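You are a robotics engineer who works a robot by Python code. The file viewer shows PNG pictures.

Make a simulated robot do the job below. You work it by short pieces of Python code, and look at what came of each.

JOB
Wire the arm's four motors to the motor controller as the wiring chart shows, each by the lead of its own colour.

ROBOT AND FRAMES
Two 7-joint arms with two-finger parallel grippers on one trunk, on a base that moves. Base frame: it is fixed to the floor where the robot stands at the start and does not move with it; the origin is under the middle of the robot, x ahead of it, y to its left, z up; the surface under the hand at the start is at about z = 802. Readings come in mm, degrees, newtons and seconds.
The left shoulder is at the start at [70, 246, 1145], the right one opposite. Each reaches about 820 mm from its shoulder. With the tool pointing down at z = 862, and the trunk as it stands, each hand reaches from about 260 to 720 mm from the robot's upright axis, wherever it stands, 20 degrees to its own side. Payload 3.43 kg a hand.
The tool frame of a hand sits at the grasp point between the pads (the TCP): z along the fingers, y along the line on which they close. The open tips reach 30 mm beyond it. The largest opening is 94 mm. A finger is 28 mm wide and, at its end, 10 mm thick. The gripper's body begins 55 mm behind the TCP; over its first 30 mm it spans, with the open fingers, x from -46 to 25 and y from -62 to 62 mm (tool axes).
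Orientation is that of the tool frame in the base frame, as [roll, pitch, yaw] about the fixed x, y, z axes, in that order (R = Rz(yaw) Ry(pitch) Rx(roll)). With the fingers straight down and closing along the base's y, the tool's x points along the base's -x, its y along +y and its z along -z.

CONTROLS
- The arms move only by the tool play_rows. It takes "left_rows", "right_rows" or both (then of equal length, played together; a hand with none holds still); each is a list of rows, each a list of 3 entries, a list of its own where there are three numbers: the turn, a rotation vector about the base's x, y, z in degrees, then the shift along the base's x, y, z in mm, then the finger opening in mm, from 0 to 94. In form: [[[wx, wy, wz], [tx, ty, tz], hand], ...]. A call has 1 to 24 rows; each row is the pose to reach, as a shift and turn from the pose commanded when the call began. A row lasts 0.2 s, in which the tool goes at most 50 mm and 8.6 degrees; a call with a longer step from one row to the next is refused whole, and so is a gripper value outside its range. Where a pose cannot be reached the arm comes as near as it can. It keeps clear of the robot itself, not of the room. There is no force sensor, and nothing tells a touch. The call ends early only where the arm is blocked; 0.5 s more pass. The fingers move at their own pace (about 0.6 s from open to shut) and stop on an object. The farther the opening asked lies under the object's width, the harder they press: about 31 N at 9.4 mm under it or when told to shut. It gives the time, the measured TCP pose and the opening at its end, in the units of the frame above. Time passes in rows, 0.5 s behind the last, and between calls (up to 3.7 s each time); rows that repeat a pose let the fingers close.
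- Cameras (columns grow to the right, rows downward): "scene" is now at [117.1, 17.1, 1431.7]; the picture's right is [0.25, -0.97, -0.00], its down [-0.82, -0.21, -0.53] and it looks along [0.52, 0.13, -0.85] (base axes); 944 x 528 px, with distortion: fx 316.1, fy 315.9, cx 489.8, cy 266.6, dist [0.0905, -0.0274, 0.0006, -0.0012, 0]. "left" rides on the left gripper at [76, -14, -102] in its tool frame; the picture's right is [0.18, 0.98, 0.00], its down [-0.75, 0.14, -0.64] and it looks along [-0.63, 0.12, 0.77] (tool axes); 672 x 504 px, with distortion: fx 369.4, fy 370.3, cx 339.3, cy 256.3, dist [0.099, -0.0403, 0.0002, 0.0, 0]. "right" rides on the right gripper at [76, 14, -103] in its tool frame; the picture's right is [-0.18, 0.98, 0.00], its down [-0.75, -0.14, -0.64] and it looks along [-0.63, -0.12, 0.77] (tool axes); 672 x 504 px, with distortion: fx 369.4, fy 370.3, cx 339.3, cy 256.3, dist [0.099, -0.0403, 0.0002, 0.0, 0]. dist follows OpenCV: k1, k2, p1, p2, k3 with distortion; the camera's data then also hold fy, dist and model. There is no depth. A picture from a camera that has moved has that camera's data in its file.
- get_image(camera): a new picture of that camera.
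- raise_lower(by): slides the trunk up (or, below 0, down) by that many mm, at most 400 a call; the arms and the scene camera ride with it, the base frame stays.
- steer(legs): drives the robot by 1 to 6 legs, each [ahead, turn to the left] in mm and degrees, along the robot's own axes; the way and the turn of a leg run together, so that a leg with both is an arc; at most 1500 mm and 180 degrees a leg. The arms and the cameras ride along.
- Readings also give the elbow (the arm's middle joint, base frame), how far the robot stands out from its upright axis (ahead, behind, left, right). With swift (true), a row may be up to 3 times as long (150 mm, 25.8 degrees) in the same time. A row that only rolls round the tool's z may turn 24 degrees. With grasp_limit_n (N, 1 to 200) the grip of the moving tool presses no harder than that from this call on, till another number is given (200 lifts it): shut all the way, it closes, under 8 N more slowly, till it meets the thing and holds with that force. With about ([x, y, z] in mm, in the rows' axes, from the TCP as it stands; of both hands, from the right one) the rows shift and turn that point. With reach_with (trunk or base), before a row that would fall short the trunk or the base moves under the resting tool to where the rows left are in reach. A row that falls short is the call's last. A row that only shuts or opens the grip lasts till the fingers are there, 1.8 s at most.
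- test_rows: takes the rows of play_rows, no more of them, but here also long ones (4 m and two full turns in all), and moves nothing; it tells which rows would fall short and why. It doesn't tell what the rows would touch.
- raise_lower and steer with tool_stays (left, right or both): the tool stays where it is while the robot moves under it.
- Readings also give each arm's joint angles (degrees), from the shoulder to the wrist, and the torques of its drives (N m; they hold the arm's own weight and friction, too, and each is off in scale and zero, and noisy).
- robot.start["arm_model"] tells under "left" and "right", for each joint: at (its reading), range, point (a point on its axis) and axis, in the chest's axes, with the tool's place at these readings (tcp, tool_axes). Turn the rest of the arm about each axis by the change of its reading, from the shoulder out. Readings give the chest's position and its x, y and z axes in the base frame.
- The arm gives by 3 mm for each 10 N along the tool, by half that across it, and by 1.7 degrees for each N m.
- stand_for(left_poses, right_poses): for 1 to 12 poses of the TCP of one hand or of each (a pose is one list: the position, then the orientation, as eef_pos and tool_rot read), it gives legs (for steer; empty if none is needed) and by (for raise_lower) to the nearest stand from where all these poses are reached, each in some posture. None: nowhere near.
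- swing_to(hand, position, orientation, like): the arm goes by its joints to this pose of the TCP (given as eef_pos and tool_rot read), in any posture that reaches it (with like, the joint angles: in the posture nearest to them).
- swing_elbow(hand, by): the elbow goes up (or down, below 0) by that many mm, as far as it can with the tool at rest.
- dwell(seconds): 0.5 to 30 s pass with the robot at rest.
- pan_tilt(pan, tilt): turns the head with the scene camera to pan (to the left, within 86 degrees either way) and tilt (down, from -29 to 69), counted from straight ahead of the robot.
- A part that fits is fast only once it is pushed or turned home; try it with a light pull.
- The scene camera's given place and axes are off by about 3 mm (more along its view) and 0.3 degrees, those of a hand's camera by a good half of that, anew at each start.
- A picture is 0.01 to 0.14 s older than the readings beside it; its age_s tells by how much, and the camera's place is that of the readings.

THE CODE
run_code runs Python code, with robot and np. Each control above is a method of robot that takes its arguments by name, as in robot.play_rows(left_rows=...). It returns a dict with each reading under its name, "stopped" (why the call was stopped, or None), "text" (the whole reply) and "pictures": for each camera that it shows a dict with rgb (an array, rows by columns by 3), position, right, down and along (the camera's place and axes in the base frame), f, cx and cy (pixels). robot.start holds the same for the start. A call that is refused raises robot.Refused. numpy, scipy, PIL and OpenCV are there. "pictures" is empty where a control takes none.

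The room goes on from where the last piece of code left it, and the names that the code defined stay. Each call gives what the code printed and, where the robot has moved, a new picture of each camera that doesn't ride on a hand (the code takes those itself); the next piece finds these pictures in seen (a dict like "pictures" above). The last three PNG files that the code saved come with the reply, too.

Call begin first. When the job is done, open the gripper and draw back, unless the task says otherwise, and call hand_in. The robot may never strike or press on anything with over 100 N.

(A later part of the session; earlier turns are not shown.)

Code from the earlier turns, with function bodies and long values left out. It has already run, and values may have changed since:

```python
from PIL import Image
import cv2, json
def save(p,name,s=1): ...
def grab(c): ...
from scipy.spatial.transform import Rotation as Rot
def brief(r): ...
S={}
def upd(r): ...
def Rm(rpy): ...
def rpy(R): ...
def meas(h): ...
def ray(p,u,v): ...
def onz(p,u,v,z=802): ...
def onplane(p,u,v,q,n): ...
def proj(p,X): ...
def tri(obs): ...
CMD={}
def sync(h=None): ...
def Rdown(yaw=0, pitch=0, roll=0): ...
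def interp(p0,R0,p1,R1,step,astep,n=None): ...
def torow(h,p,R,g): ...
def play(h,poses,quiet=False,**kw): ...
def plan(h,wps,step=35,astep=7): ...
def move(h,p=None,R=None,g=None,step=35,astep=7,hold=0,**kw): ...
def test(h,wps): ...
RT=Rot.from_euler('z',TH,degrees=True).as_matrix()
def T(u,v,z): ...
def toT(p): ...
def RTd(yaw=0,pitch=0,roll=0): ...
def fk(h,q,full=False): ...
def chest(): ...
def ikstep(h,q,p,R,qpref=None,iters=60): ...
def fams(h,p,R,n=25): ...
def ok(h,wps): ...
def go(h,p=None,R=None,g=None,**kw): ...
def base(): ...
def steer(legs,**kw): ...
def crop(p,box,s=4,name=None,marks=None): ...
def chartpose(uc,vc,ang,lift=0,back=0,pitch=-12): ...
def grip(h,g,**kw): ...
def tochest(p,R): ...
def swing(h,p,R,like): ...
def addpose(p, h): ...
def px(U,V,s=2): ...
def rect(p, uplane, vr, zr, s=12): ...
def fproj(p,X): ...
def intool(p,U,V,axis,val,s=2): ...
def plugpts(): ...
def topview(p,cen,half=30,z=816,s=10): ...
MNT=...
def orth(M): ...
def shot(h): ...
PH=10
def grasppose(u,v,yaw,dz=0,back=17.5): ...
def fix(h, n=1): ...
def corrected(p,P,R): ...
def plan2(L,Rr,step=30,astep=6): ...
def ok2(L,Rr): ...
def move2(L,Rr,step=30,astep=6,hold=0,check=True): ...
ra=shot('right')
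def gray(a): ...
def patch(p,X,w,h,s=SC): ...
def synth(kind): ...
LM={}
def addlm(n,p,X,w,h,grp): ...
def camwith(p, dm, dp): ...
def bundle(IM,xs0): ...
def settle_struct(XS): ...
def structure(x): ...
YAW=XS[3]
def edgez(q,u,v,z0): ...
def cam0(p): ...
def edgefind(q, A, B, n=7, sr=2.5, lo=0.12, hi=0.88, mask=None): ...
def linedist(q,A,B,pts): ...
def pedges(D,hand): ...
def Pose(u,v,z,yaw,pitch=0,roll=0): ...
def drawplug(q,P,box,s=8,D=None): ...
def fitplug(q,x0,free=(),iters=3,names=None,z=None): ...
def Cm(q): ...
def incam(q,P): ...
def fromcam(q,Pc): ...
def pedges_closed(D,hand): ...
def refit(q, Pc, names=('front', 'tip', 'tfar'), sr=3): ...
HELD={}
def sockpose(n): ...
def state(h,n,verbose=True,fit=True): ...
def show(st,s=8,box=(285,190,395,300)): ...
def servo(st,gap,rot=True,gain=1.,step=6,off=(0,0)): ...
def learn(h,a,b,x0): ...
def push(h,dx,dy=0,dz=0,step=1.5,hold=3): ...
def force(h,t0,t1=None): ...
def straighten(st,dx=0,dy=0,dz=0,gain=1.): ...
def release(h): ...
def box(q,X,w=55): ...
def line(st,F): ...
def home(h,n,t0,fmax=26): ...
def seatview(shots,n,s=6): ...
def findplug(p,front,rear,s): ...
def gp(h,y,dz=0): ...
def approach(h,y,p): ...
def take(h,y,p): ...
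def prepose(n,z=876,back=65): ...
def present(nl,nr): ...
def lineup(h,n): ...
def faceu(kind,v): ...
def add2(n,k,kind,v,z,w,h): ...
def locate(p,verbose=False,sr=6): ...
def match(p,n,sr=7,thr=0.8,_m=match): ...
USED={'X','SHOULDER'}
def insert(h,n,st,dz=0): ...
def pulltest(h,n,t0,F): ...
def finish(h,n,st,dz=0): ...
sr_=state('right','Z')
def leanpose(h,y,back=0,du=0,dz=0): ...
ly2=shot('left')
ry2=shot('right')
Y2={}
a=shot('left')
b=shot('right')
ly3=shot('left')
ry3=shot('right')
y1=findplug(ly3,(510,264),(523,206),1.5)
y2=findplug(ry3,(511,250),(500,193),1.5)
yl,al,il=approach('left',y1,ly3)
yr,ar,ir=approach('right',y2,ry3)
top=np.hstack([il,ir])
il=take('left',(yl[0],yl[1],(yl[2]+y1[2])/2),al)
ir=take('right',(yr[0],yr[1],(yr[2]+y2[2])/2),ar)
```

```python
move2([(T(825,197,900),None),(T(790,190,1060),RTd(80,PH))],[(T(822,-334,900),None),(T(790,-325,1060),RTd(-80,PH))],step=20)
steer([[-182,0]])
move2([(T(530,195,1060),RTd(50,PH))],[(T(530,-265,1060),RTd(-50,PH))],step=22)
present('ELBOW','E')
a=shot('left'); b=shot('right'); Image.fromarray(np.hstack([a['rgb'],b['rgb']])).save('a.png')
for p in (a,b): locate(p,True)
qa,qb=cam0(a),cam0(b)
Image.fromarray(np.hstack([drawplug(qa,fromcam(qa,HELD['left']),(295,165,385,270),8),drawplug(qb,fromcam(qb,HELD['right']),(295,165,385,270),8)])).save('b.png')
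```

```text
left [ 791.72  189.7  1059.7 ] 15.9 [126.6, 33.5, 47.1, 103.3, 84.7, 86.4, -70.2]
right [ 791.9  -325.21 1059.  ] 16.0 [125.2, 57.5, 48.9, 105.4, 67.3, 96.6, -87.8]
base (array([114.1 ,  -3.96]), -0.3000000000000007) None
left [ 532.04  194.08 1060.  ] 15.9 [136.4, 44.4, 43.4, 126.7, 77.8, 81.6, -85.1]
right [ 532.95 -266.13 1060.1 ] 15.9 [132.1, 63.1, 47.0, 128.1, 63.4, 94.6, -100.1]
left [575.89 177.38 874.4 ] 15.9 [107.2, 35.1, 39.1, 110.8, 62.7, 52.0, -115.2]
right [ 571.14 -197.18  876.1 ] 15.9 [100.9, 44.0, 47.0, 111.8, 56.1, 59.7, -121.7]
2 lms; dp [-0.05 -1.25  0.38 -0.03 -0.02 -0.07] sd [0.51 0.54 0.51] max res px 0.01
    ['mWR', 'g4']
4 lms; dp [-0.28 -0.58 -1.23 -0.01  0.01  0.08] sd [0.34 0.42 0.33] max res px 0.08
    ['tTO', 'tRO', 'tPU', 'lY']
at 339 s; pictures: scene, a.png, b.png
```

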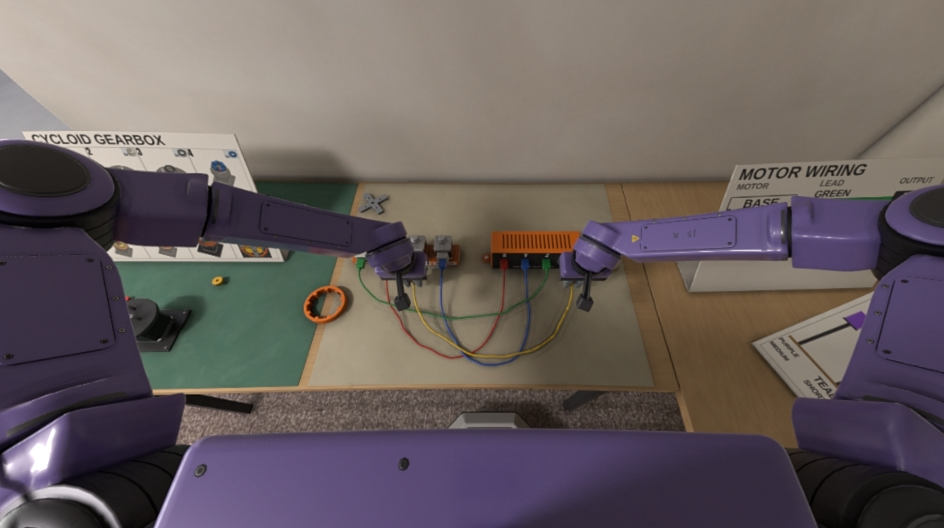

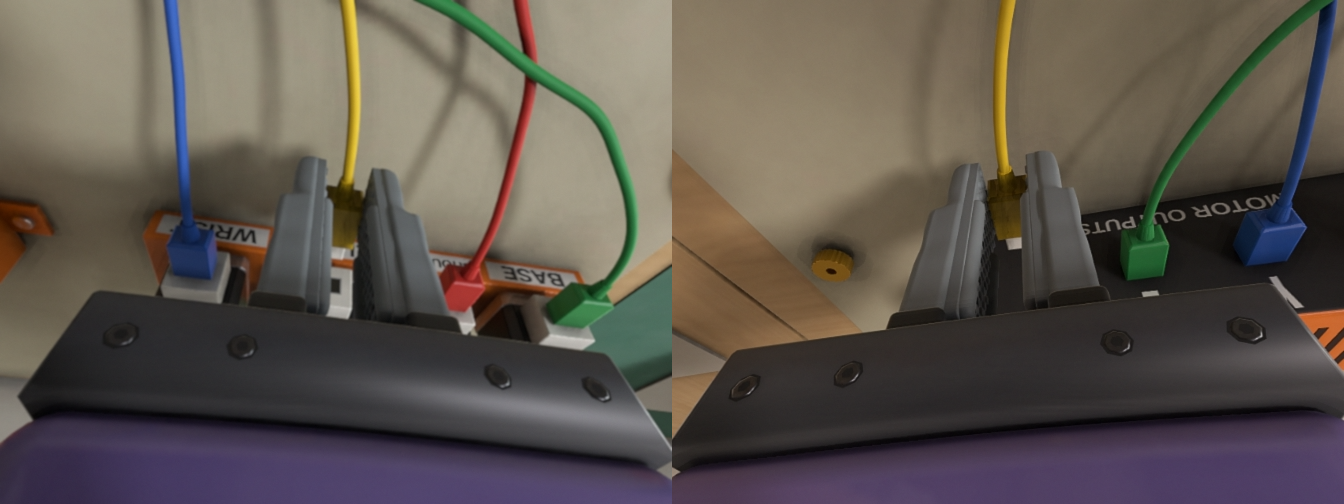

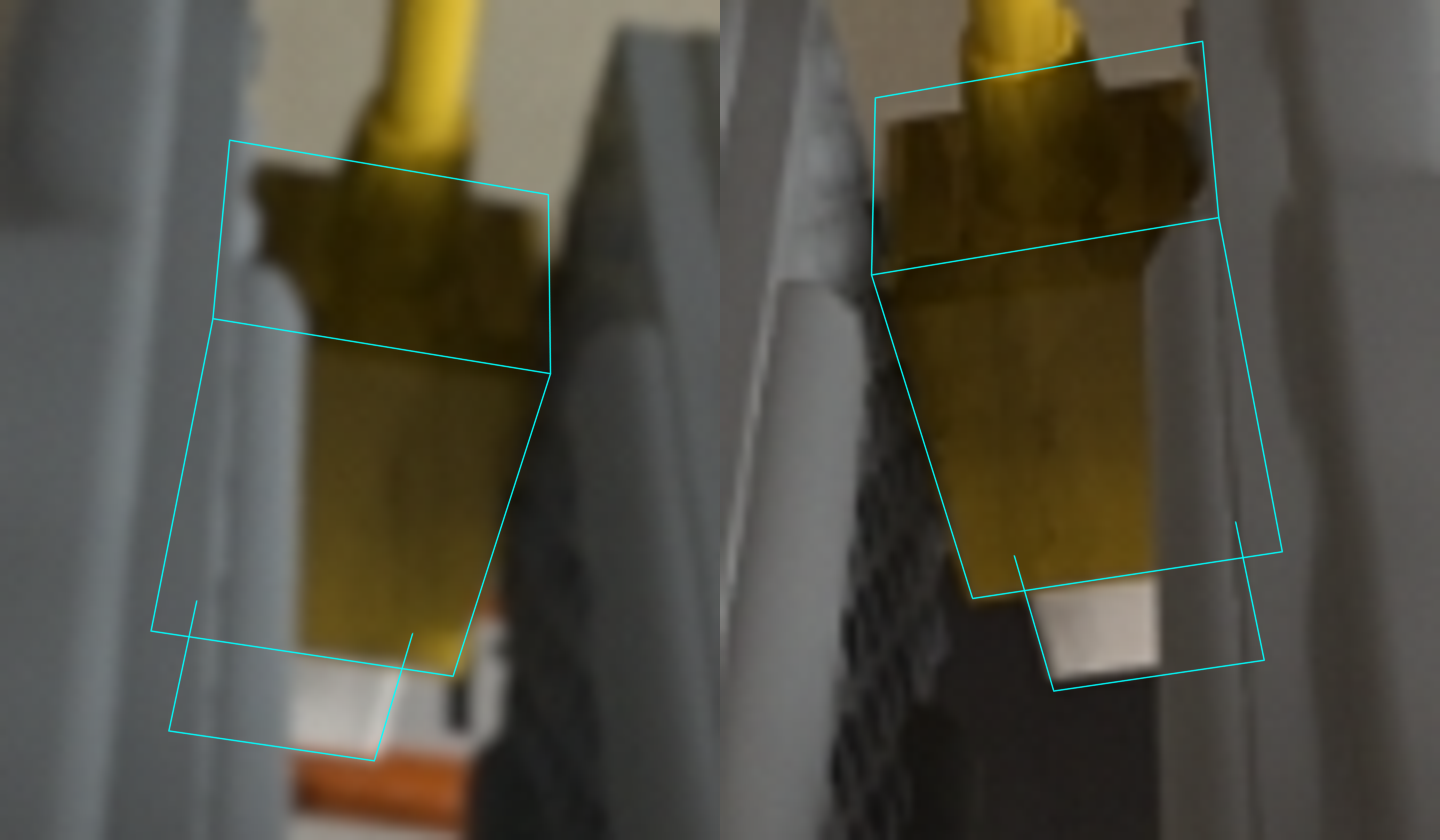

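```python
def rows_along(p,col0=326.5,slope=0.12):
    im=p['rgb'].astype(np.float32); v=np.arange(170,262,.25); u=col0+(v-200)*0.0
    return v
def edgepos(p,A,B,sr):
    q=cam0(p); pts=edgefind(q,A,B,n=5,sr=sr,lo=.1,hi=.9); return pts
out=[]
for nm,p in (('red',ra),('green',sr_['p']),('yellow',b)):
    q=cam0(p); P=fromcam(q,HELD['right']); w=lambda x:P[0]+P[1]@np.array(x,float); r_=[]
    for A,B in (([-22,-7,-6],[-22,-4.5,-6]),([-22,5,-6],[-22,7,-6]),([-21.3,-6,6.7],[-21.3,3,6.7]),([0,-5,6.7],[0,0,6.7]),([11.2,-5,4],[11.2,-1,4])):
        pts=edgefind(q,w(A),w(B),n=5,sr=5); r_.append(np.median(linedist(q,w(A),w(B),pts)) if len(pts) else np.nan)
    print(nm,np.array(r_)); out.append(np.clip(crop(p,(305,165,375,265),7).astype(float)*1.7,0,255).astype(np.uint8))
Image.fromarray(np.hstack(out)).save('a.png')
```

```text
red [3.11 3.23 3.71 3.55 2.83]
green [0.73 0.68 0.84 1.81 1.76]
yellow [ 0.8   1.48  2.33  0.43 -1.34]
at 339 s; pictures: a.png
```

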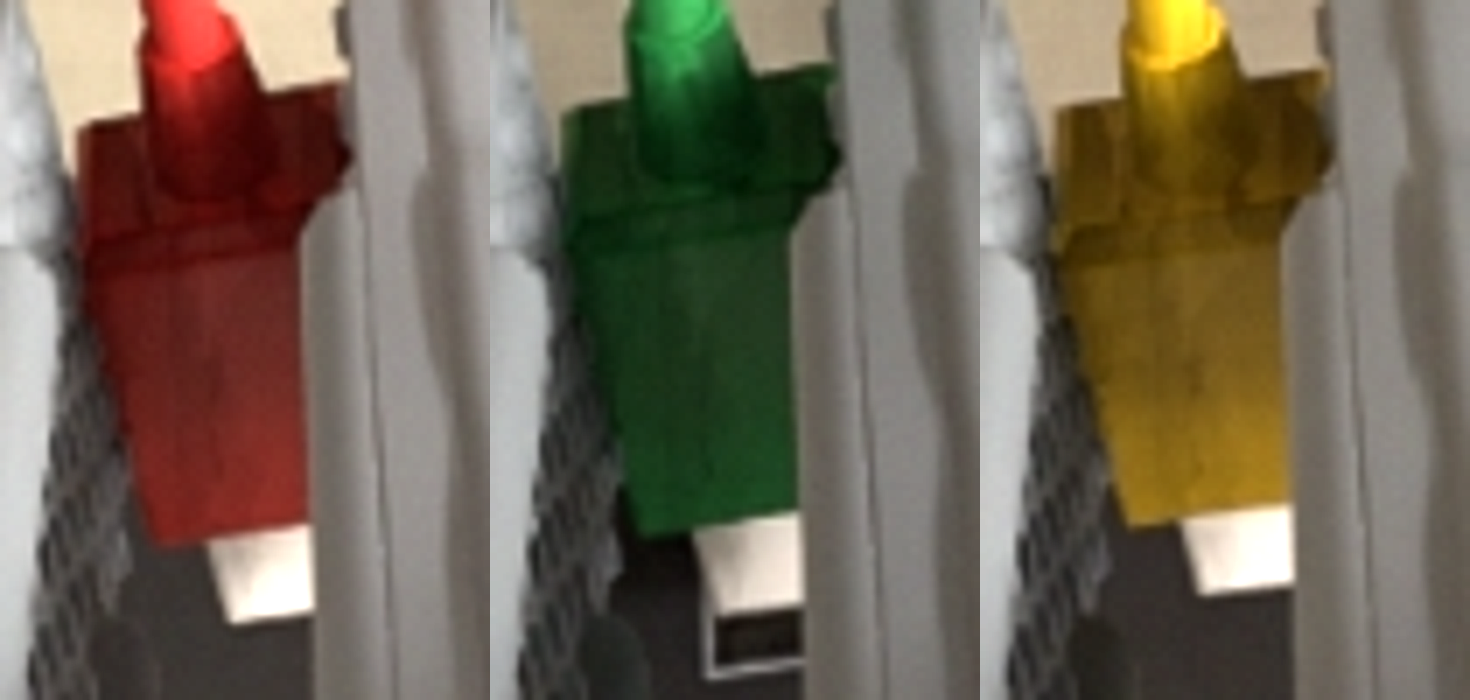

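```python
H0=HELD['right']
HELD['right']=(H0[0]+H0[1]@[0,0,.5],H0[1]@Rot.from_euler('xy',[3,3.3],degrees=True).as_matrix())
d,HELD['right'],e=refit(cam0(b),HELD['right'],sr=4); print(d,e)
q=cam0(b); im0=drawplug(q,fromcam(q,HELD['right']),(295,165,385,275),7)
sr_=lineup('right','E'); HELD['right']=incam(sr_['q'],sr_['P'])
sl=lineup('left','ELBOW'); sr_=state('right','E')
Image.fromarray(np.hstack([show(sl,7),show(sr_,7)])).save('a.png'); Image.fromarray(im0).save('b.png')
```

```text
[-0.61  0.31] 0.23762361170441249
4 lms; dp [-0.28 -0.59 -1.23 -0.01  0.01  0.09] sd [0.34 0.42 0.33] max res px 0.09
    ['tTO', 'tRO', 'tPU', 'lY']
right E tip [-31.43  -2.46  -0.68] front [-42.62  -2.44  -0.08] rot [ 3.02  3.08 -0.16] slip [-0.01 -0.  ]
5 lms; dp [ 0.04 -0.41 -0.66  0.01 -0.05  0.03] sd [0.25 0.25 0.2 ] max res px 0.08
    ['tTO', 'tRO', 'tPU', 'lY', 'lZ']
right E tip [-9.02  1.13 -0.32] front [-20.22   1.07  -0.33] rot [-0.3  -0.04  0.3 ] slip [0.01 0.05]
5 lms; dp [-0.75 -0.82 -0.85  0.07 -0.11  0.12] sd [0.24 0.24 0.19] max res px 0.07
    ['tTO', 'tRO', 'tPU', 'lY', 'lZ']
right E tip [-3.89  0.04 -0.72] front [-15.09   0.08  -0.73] rot [ 0.21 -0.08 -0.22] slip [-0.03  0.08]
2 lms; dp [-0.05 -1.27  0.41 -0.01 -0.02 -0.09] sd [0.51 0.54 0.51] max res px 0.03
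    ['mWR', 'g4']
left ELBOW tip [-26.7   -2.88   0.52] front [-37.9   -2.81   0.49] rot [ 0.16 -0.15 -0.35] slip [-0.08  0.29]
2 lms; dp [ 1.14 -1.37 -1.33  0.02  0.   -0.04] sd [0.49 0.5  0.49] max res px 0.05
    ['mWR', 'g4']
left ELBOW tip [-9.71  0.72 -1.21] front [-20.9    0.64  -1.15] rot [0.27 0.31 0.39] slip [-0.01  0.28]
2 lms; dp [ 3.94 -1.71 -3.17  0.01 -0.01  0.01] sd [0.51 0.49 0.5 ] max res px 0.08
    ['mWR', 'g4']
left ELBOW tip [-1.7  -0.07 -2.51] front [-12.9   -0.06  -2.53] rot [-0.29 -0.14 -0.05] slip [-0.05  0.27]
2 lms; dp [ 4.03 -2.36 -3.08  0.   -0.01 -0.  ] sd [0.52 0.5  0.51] max res px 0.08
    ['mWR', 'g4']
left ELBOW tip [-2.53  0.02 -1.56] front [-13.73   0.04  -1.59] rot [-0.3  -0.17 -0.07] slip [-0.02  0.27]
2 lms; dp [ 4.18 -2.4  -3.03  0.   -0.01 -0.  ] sd [0.52 0.5  0.51] max res px 0.08
    ['mWR', 'g4']
left ELBOW tip [-2.34  0.02 -0.8 ] front [-13.54   0.03  -0.82] rot [-0.31 -0.1  -0.06] slip [-0.04  0.26]
4 lms; dp [-0.73 -0.76 -0.67  0.05 -0.06  0.1 ] sd [0.27 0.27 0.21] max res px 0.10
    ['tTO', 'tRO', 'lY', 'lZ']
right E tip [-3.81  0.05 -0.65] front [-15.01   0.1   -0.65] rot [ 0.19 -0.03 -0.25] slip [0.05 0.03]
at 346 s; pictures: scene, a.png, b.png
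```

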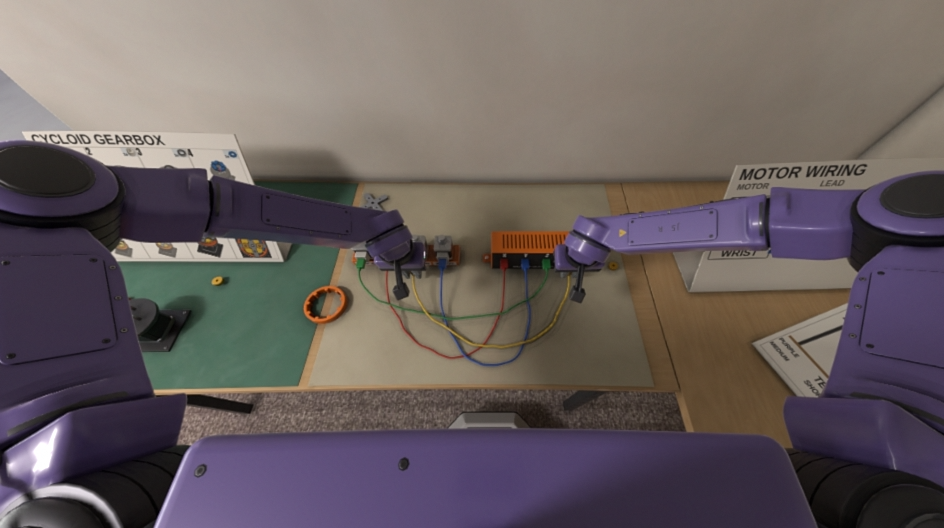

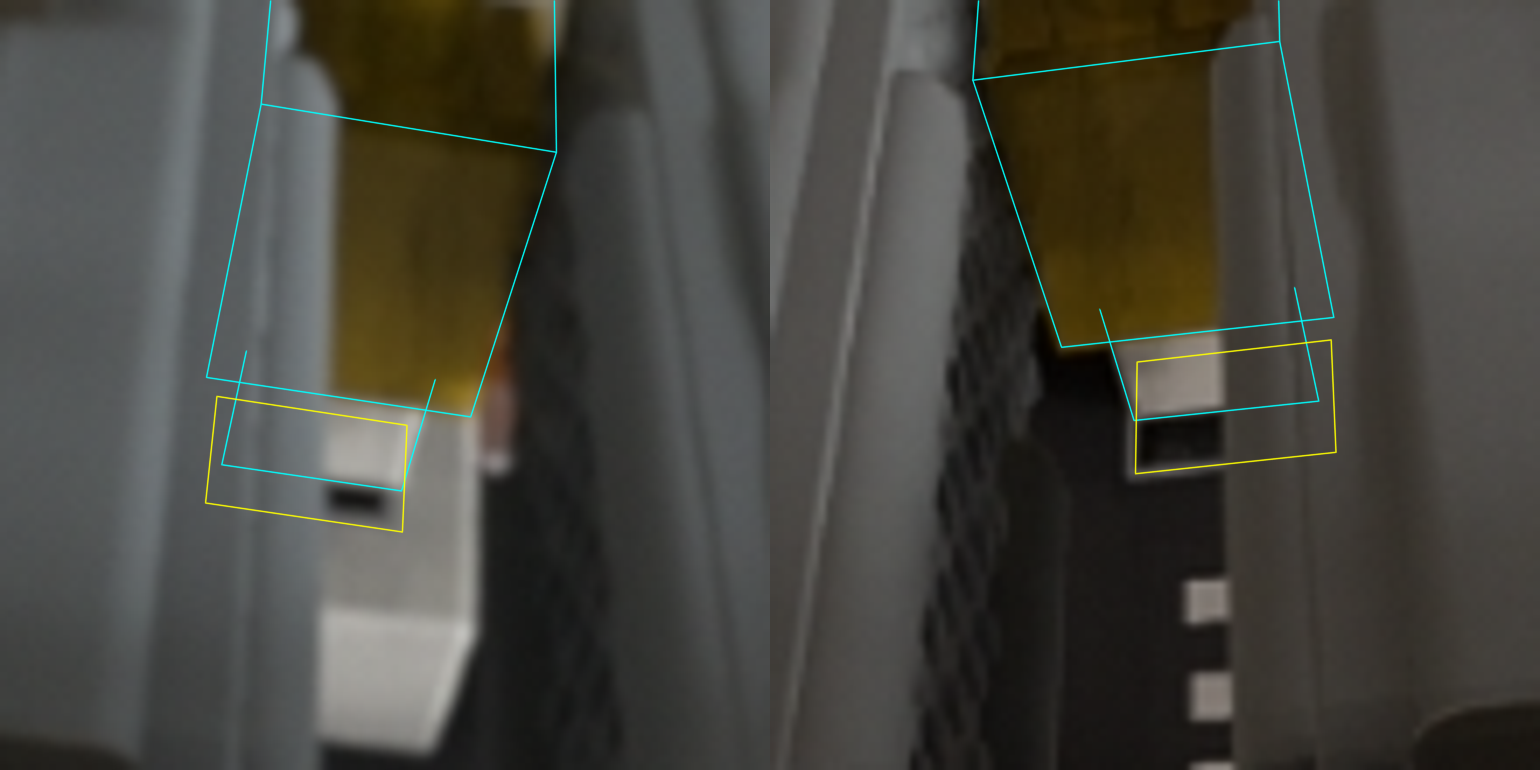

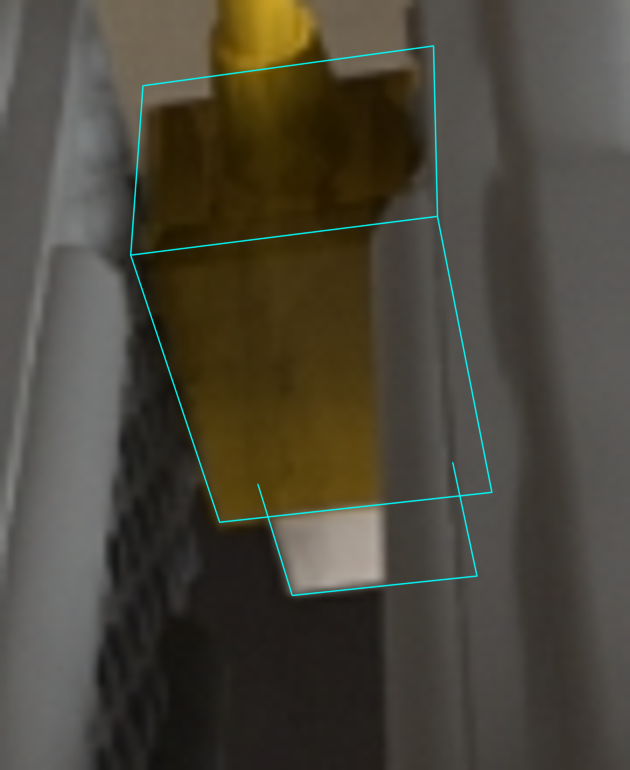

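```python
im1,good=finish('right','E',sr_,-0.2); print(good); Image.fromarray(im1).save('a.png')
a=shot('left'); save(a,'b.png',2); q=cam0(a)
print({n:(round(m[1],2),m[2][1:]) for n in LM for m in [match(q,n,6,0.6)] if m})
Image.fromarray(rect(q,648.3,(60,355),(795,870),5)).save('c.png')
```

```text
front [-9.32  0.42  0.13] rot [ 0.21  0.01 -0.25] slip [0. 0.] F [ 4.98  0.22 -3.74]
  front [-7.3   0.32  0.13] rot [ 0.25  0.2  -0.13] slip [0. 0.] F [ 7.47 -0.46 -3.62]
  front [-5.85  0.38  0.13] rot [ 0.21  0.38 -0.26] slip [0. 0.] F [13.08 -0.4  -6.78]
  front [-2.29  0.42  0.12] rot [ 0.22  0.29 -0.2 ] slip [0. 0.] F [10.54 -0.13 -5.27]
  front [-1.64  0.37  0.26] rot [ 0.13  0.65 -0.35] slip [0. 0.] F [17.29  1.77 -7.5 ]
  front [-1.51  0.36  0.27] rot [ 0.08  0.94 -0.39] slip [0. 0.] F [21.06  2.86 -7.57]
  front [-1.51  0.27  0.35] rot [ 0.11  1.23 -0.28] slip [0. 0.] F [ 29.17   2.59 -11.81]
force limit
not home
False
{'mBA': (0.69, array([1.71, 0.27])), 'mSE': (0.83, array([1.59, 0.54])), 'mWR': (0.98, array([1.65, 0.74])), 'g3': (0.73, array([1.29, 0.71])), 'g4': (0.93, array([0.94, 0.83]))}
at 355 s; pictures: scene, a.png, b.png, c.png
```

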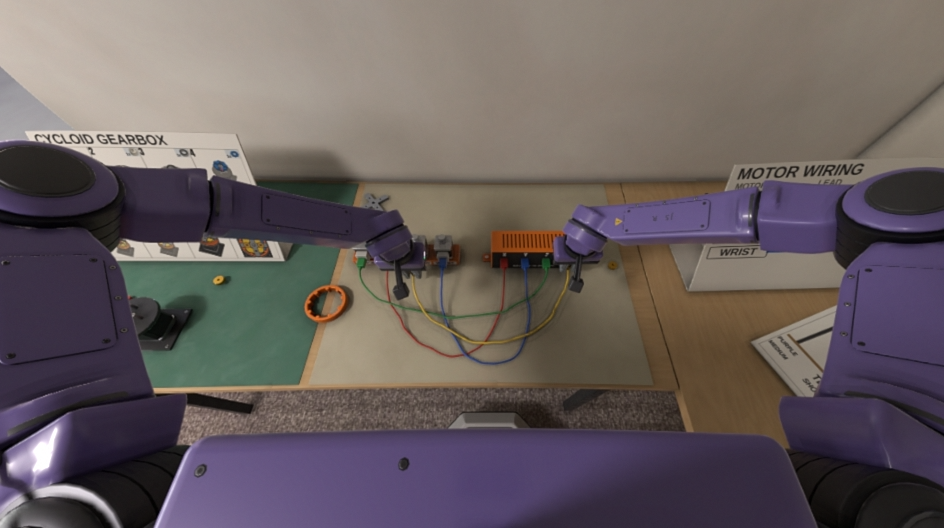

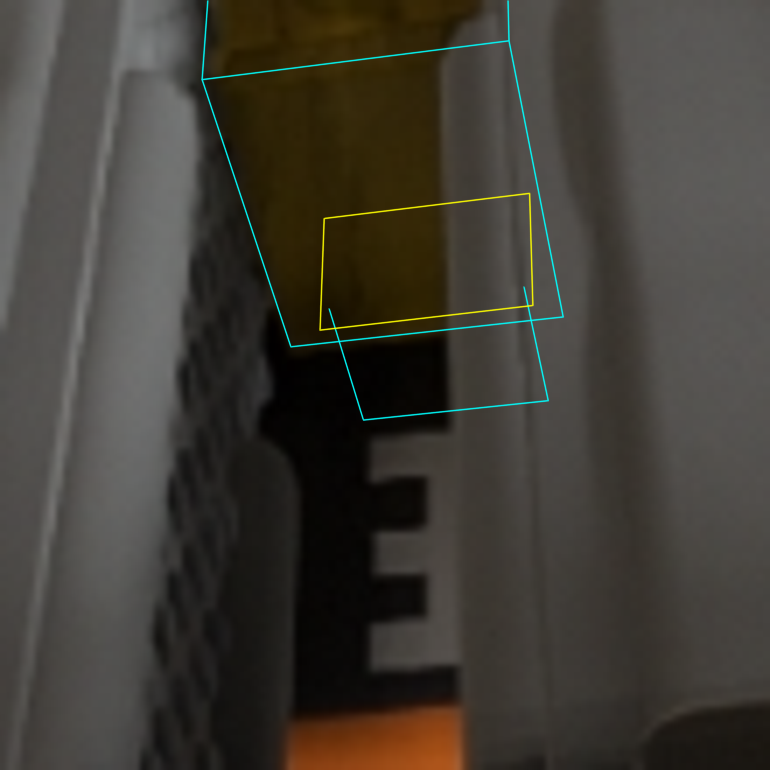

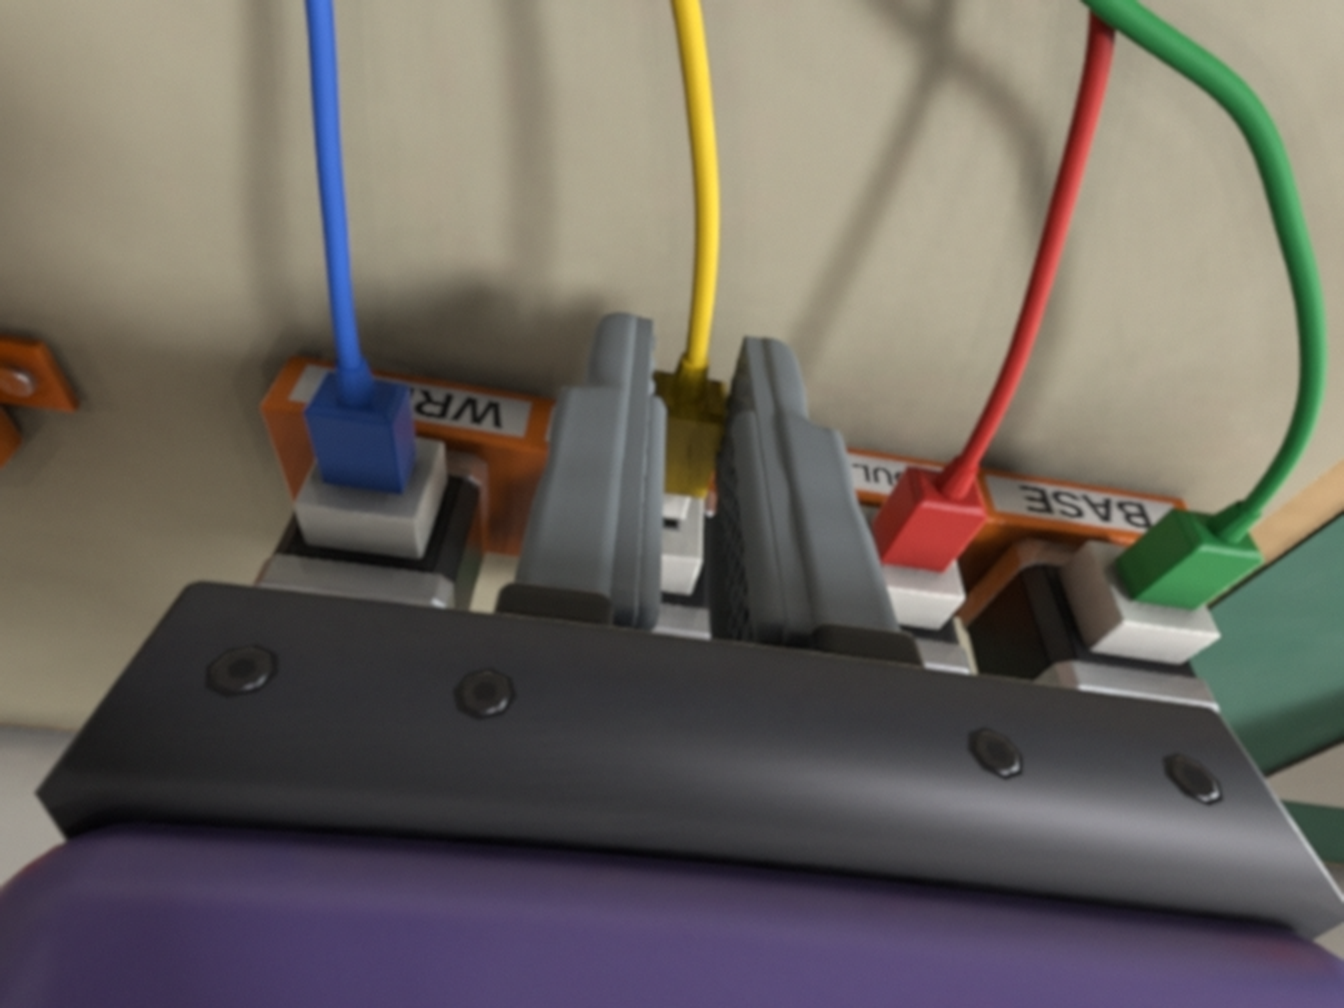

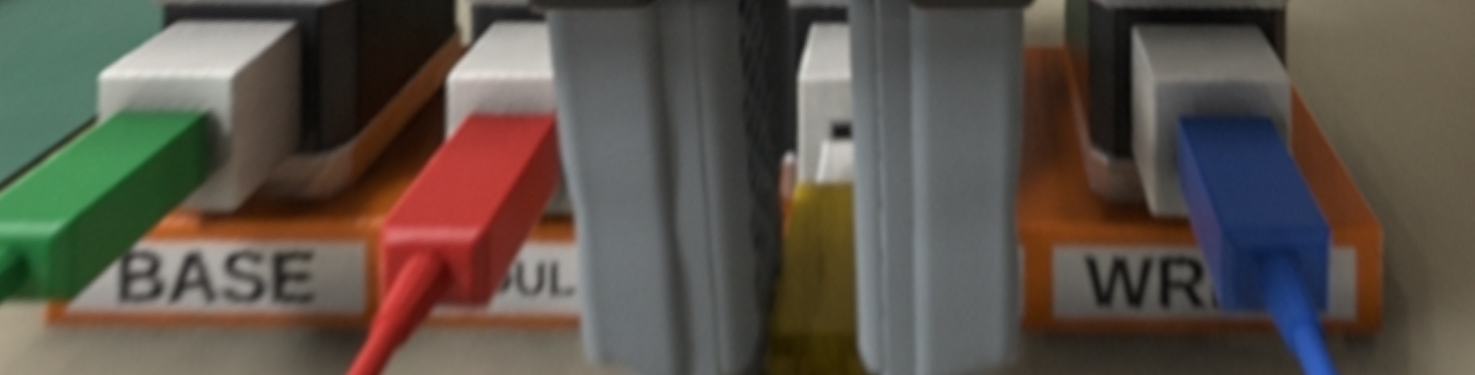

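```python
t0=None
# torques before the push are not kept outside finish(); back off by the known wind-up (about 0.47 mm per N)
st0=state('right','E',False,fit=False); tA=S['right_joint torques']
push('right',-15,0,1.5,step=2.5); st=state('right','E',False,fit=False); line(st,force('right',tA))
push('right',-1.5); st=state('right','E',False,fit=False); line(st,force('right',tA))
push('right',1.5,hold=1)
if st['o'][0]>st0['o'][0]-.5:
    USED.add('E'); x=release('right'); im1=seatview(x,'E',6); Image.fromarray(im1).save('a.png')
USED|={'g4','g3','mBA','mSE'}
add2('sAS','l3','l',311,813.5,20,13); add2('sE','l3','l',290,813.5,16,17); add2('sUL','l3','l',245,813.5,9,12); add2('sW','c4','l',135,813.5,22,18)
sl=state('left','ELBOW'); Image.fromarray(show(sl,7)).save('b.png')
```

```text
front [-1.54  0.27  0.11] rot [ 0.21 -0.24 -0.14] slip [0. 0.] F [-32.77  -4.19  12.44]
  front [-1.66  0.24  0.06] rot [ 0.29 -0.56 -0.02] slip [0. 0.] F [-36.64  -5.83  13.44]
5 lms; dp [-0.15 -1.81  0.41  0.04 -0.01 -0.16] sd [0.39 0.43 0.38] max res px 0.23
    ['mWR', 'sAS', 'sE', 'sUL', 'sW']
left ELBOW tip [-5.85  0.72  2.83] front [-17.05   0.76   2.79] rot [-0.3  -0.19 -0.2 ] slip [-0.04  0.21]
at 362 s; pictures: scene, a.png, b.png
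```

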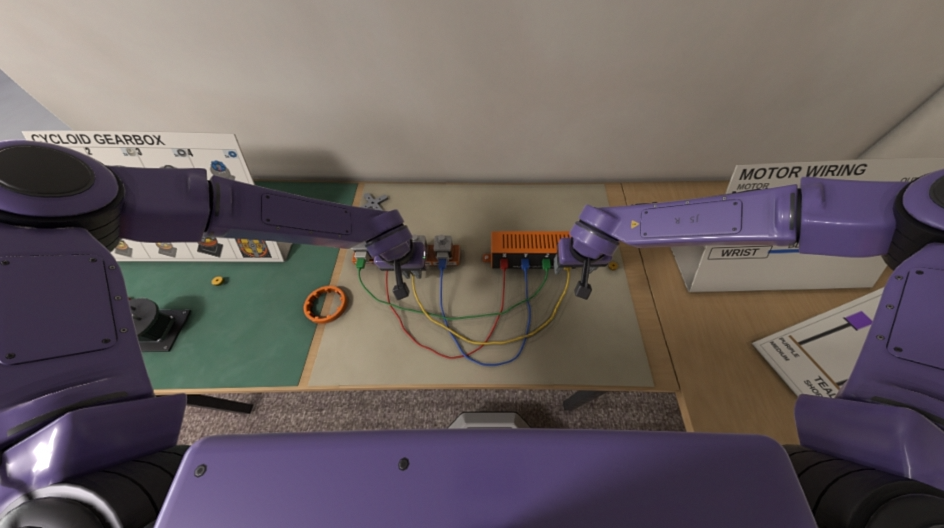

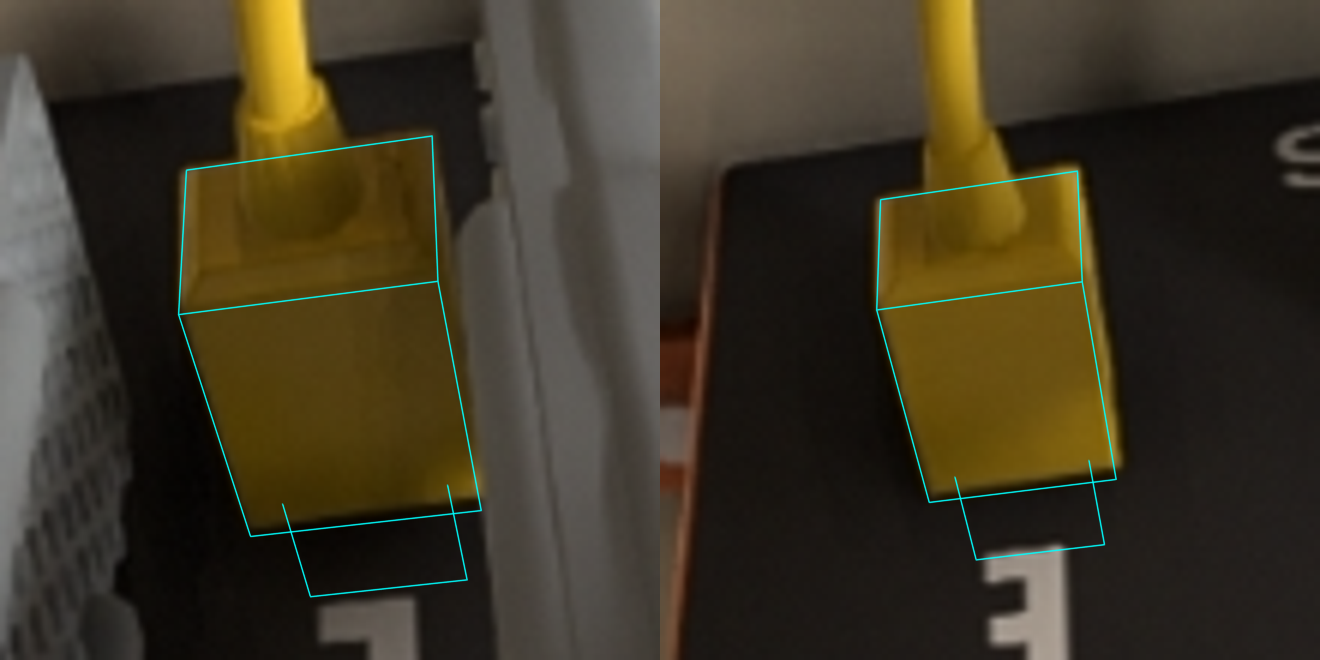

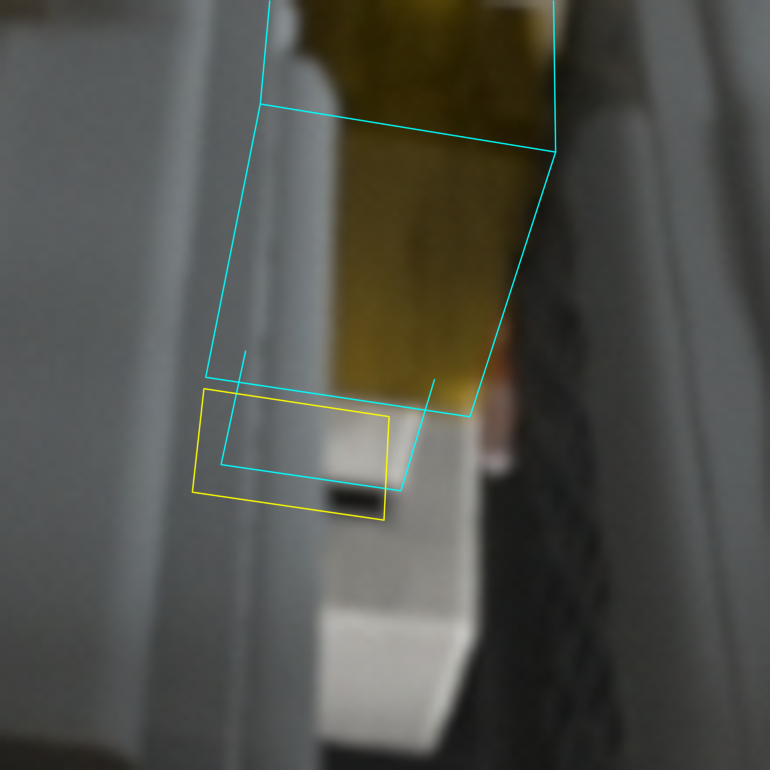

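```python
servo(sl,4,off=(0,-.3)); sl=state('left','ELBOW')
for i in range(2):
    if abs(sl['tip'][1])<.5 and abs(sl['tip'][2]+.3)<.5: break
    servo(sl,3.5,rot=False,gain=.7,off=(0,-.3)); sl=state('left','ELBOW')
Image.fromarray(show(sl,7)).save('b.png')
```

```text
5 lms; dp [ 0.   -0.26  0.04  0.06 -0.   -0.08] sd [0.38 0.4  0.37] max res px 0.24
    ['mWR', 'sAS', 'sE', 'sUL', 'sW']
left ELBOW tip [-4.36  0.2  -0.19] front [-15.56   0.23  -0.22] rot [-0.27 -0.15 -0.15] slip [-0.03  0.2 ]
at 363 s; pictures: scene, b.png
```

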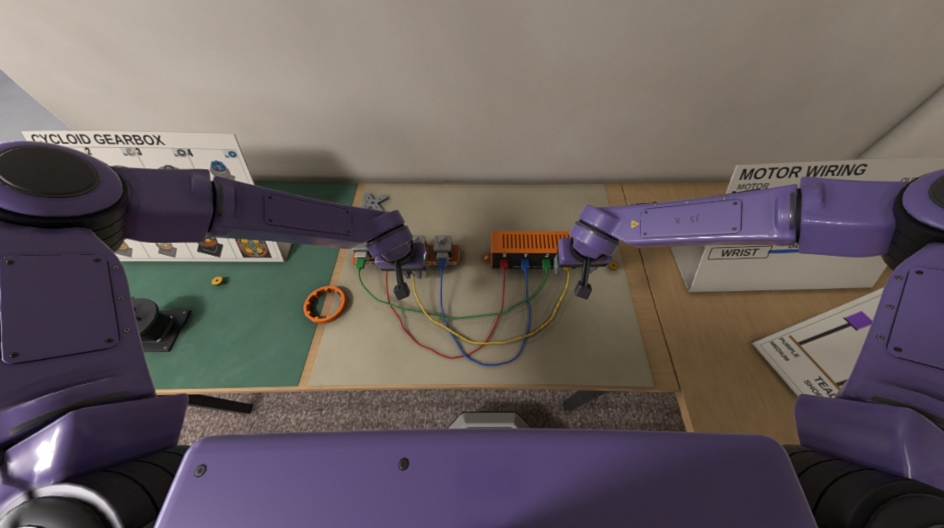

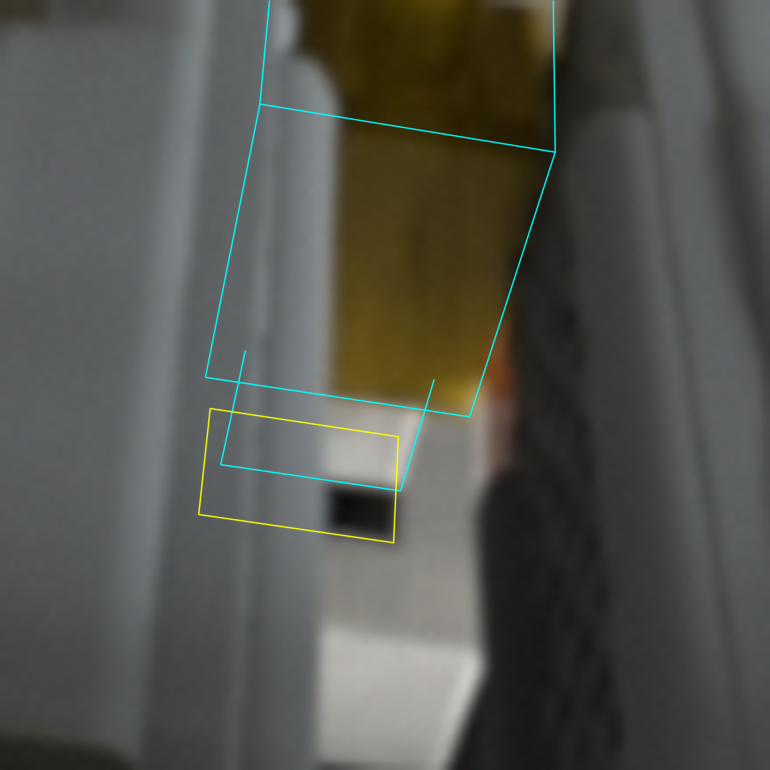

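```python
def home(h,n,t0,fmax=22):
    last=None
    for i in range(9):
        push(h,3); st=state(h,n,False,fit=False); F=force(h,t0); line(st,F)
        m=st['o'][0]+st['o'][2]   # depth, free of the error along the line of sight
        if m>-1.8 and last is not None and abs(m-last)<.45: break
        if F[0]>fmax: print('force limit'); break
        last=m
    return st,F
def insert(h,n,st,dz=0):
    t0=S[h+'_joint torques']
    push(h,-st['tip'][0]+4.5,0,dz); st=state(h,n,False,fit=False); F=force(h,t0); line(st,F)
    push(h,3.5); st=state(h,n,False,fit=False); F=force(h,t0); line(st,F)
    if st['tip'][0]<3: print('NOT entering'); return st,F,t0,False
    st,F=home(h,n,t0); return st,F,t0,st['o'][0]+st['o'][2]>-1.8
im2,good=finish('left','ELBOW',sl); print(good); Image.fromarray(im2).save('a.png')
```

```text
front [-8.59 -0.21 -0.4 ] rot [-0.14  0.17 -0.01] slip [0. 0.] F [ 5.06 -2.79 -3.61]
  front [-6.18 -0.26 -0.4 ] rot [-0.12  0.24  0.02] slip [0. 0.] F [ 6.72 -1.93 -1.84]
  front [-5.18 -0.23 -0.36] rot [-0.11  0.59  0.01] slip [0. 0.] F [10.59 -2.67 -1.3 ]
  front [-3.98 -0.27 -0.31] rot [-0.1   0.8   0.05] slip [0. 0.] F [13.86 -2.58 -1.8 ]
  front [-0.06 -0.17 -0.38] rot [-0.21  0.69 -0.12] slip [0. 0.] F [13.95 -1.05 -2.95]
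  front [ 0.02 -0.18 -0.38] rot [-0.14  0.87 -0.04] slip [0. 0.] F [17.66 -2.03 -2.56]
  front [-0.03 -0.15 -0.49] rot [-0.19 -0.14 -0.11] slip [0. 0.] F [-0.73 -1.   -1.16]
  front [-0.05 -0.14 -0.48] rot [-0.22 -0.27 -0.14] slip [0. 0.] F [-5.71 -0.08  1.86]
True
at 377 s; pictures: scene, a.png
```

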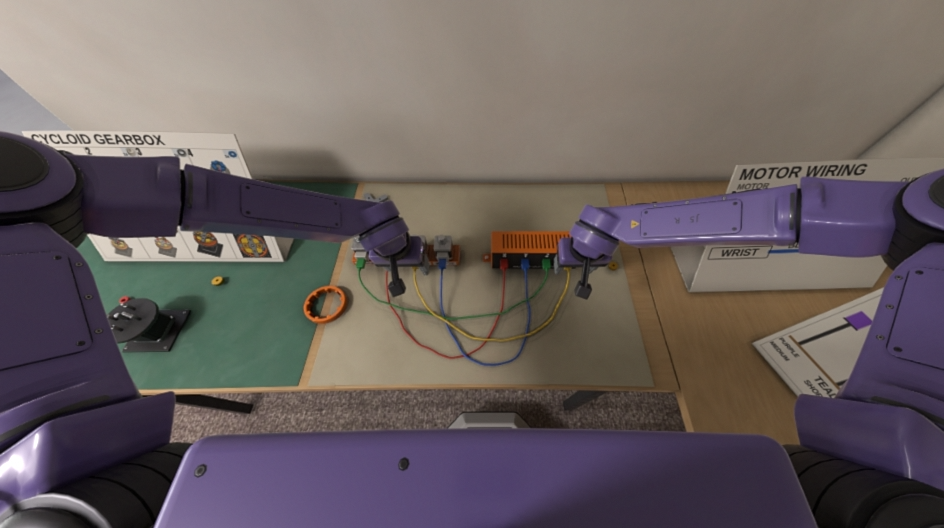

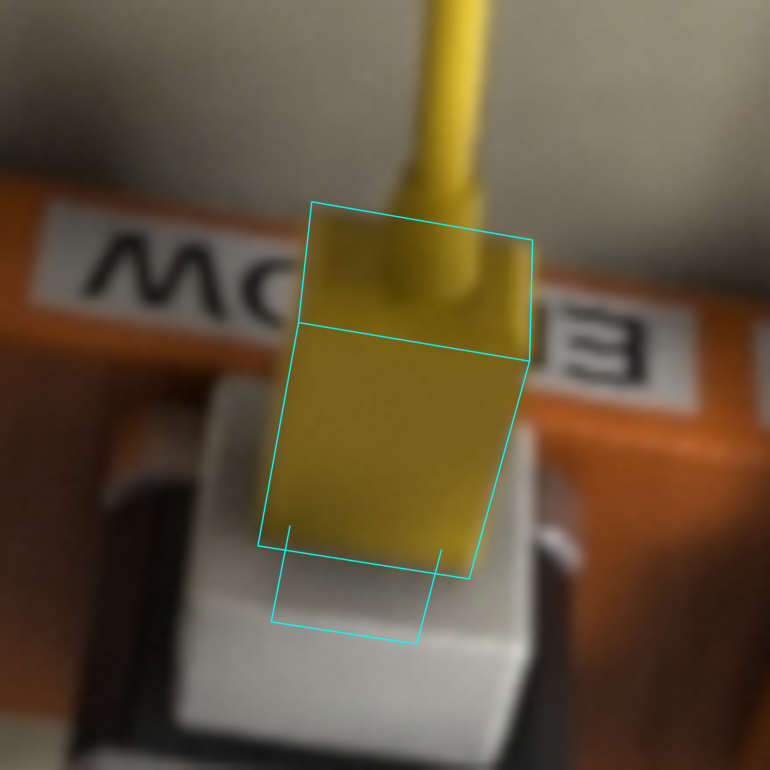

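```python
move2([(T(580,230,990),None,94)],[(T(590,-190,960),None,94)])
def camabove(h,u,v,z,pitch=-32):
    R=RTd(YAW,pitch); return T(u,v,z)-R@MNT[h][0],R
go('right',*camabove('right',633,-158,1040),hold=3); a=shot('right')
go('right',*camabove('right',634,-55,1040),hold=3); b=shot('right')
def topstrip(p,vr,s=8,z=855):
    q=cam0(p); us=np.arange(650,595,-1/s); vs=np.arange(vr[1],vr[0],-1/s); V,U=np.meshgrid(vs,us)
    uv=fproj(q,np.c_[U.ravel(),V.ravel(),np.full(U.size,z)]@RT.T).reshape(*U.shape,2).astype(np.float32)
    return np.clip(cv2.remap(p['rgb'],uv[...,0],uv[...,1],cv2.INTER_CUBIC)*1.4,0,255).astype(np.uint8)
Image.fromarray(np.vstack([topstrip(a,(-220,-20)),topstrip(b,(-220,-20))])).save('a.png'); save(a,'b.png',1.5)
```

```text
left [579.19 228.48 990.6 ] 93.8 [128.6, 48.9, 35.4, 119.6, 75.0, 62.3, -135.9]
right [ 592.52 -189.47  959.8 ] 94.0 [112.7, 43.7, 48.6, 115.4, 61.2, 68.7, -126.9]
right hand would fall short: row 1 (row 1: joint 7 at its end (1 is at the shoulder); short by 18.0 mm and 11.0 degrees; another posture of the arm reaches the last pose; with reach_with the robot looks for a place from which the rows are in reach)
Traceback (most recent call last):
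  File "code84", line 5, in <module>
    go('right',*camabove('right',633,-158,1040),hold=3); a=shot('right')
    ~~^^^^^^^^^^^^^^^^^^^^^^^^^^^^^^^^^^^^^^^^^^^^^^^^^
  File "code15", line 12, in go
    if not ok(h,[(p,R)]): raise RuntimeError('not reachable')
                          ^^^^^^^^^^^^^^^^^^^^^^^^^^^^^^^^^^^
RuntimeError: not reachable
at 378 s; pictures: scene
```

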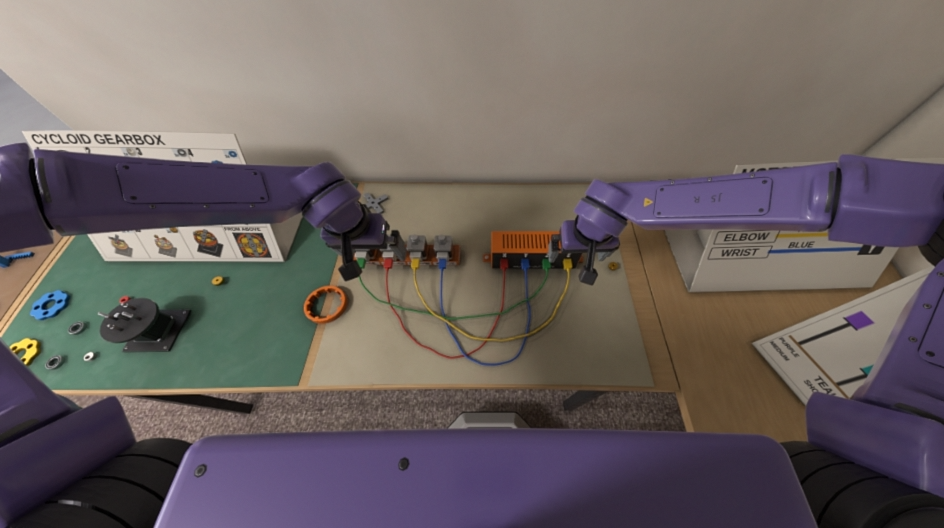

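```python
def camabove(h,u,v,z,yaw,pitch=-15):
    R=RTd(yaw+YAW,pitch); return T(u,v,z)-R@MNT[h][0],R
def topstrip(p,vr,s=8,z=855,gain=1.4):
    q=cam0(p); us=np.arange(650,595,-1/s); vs=np.arange(vr[1],vr[0],-1/s); V,U=np.meshgrid(vs,us)
    uv=fproj(q,np.c_[U.ravel(),V.ravel(),np.full(U.size,z)]@RT.T).reshape(*U.shape,2).astype(np.float32)
    return np.clip(cv2.remap(p['rgb'],uv[...,0],uv[...,1],cv2.INTER_CUBIC)*gain,0,255).astype(np.uint8)
p,R=camabove('right',632,-115,1055,-90); go('right',p+[0,0,40],R); go('right',p,R,hold=3); a=shot('right')
go('right',*camabove('right',633,-30,1055,-90),hold=3); b=shot('right')
p,R=camabove('left',636,170,1070,90); go('left',p+[0,0,30],R); go('left',p,R,hold=3); c=shot('left')
Image.fromarray(np.vstack([topstrip(a,(-220,-20)),topstrip(b,(-220,-20))])).save('a.png'); Image.fromarray(topstrip(c,(90,335),6,gain=1.1)).save('b.png')
```

```text
right at [ 581.7 -269.3  975.5] err [ 2.25 -0.72 -0.63] ang 0.5 grip 94.0 t 381.2
right at [ 581.2 -269.   935.6] err [ 1.75 -0.42 -0.53] ang 0.5 grip 94.0 t 382.2
right at [ 598.  -184.7  936.9] err [2.51 0.4  0.77] ang 0.5 grip 94.0 t 383.5
left at [651.7 102.4 980.8] err [ 0.56 -0.96 -0.72] ang 0.3 grip 93.8 t 386.9
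left at [652.6 103.  950.7] err [ 1.46 -0.36 -0.82] ang 0.3 grip 93.8 t 387.7
at 388 s; pictures: scene, a.png, b.png
```

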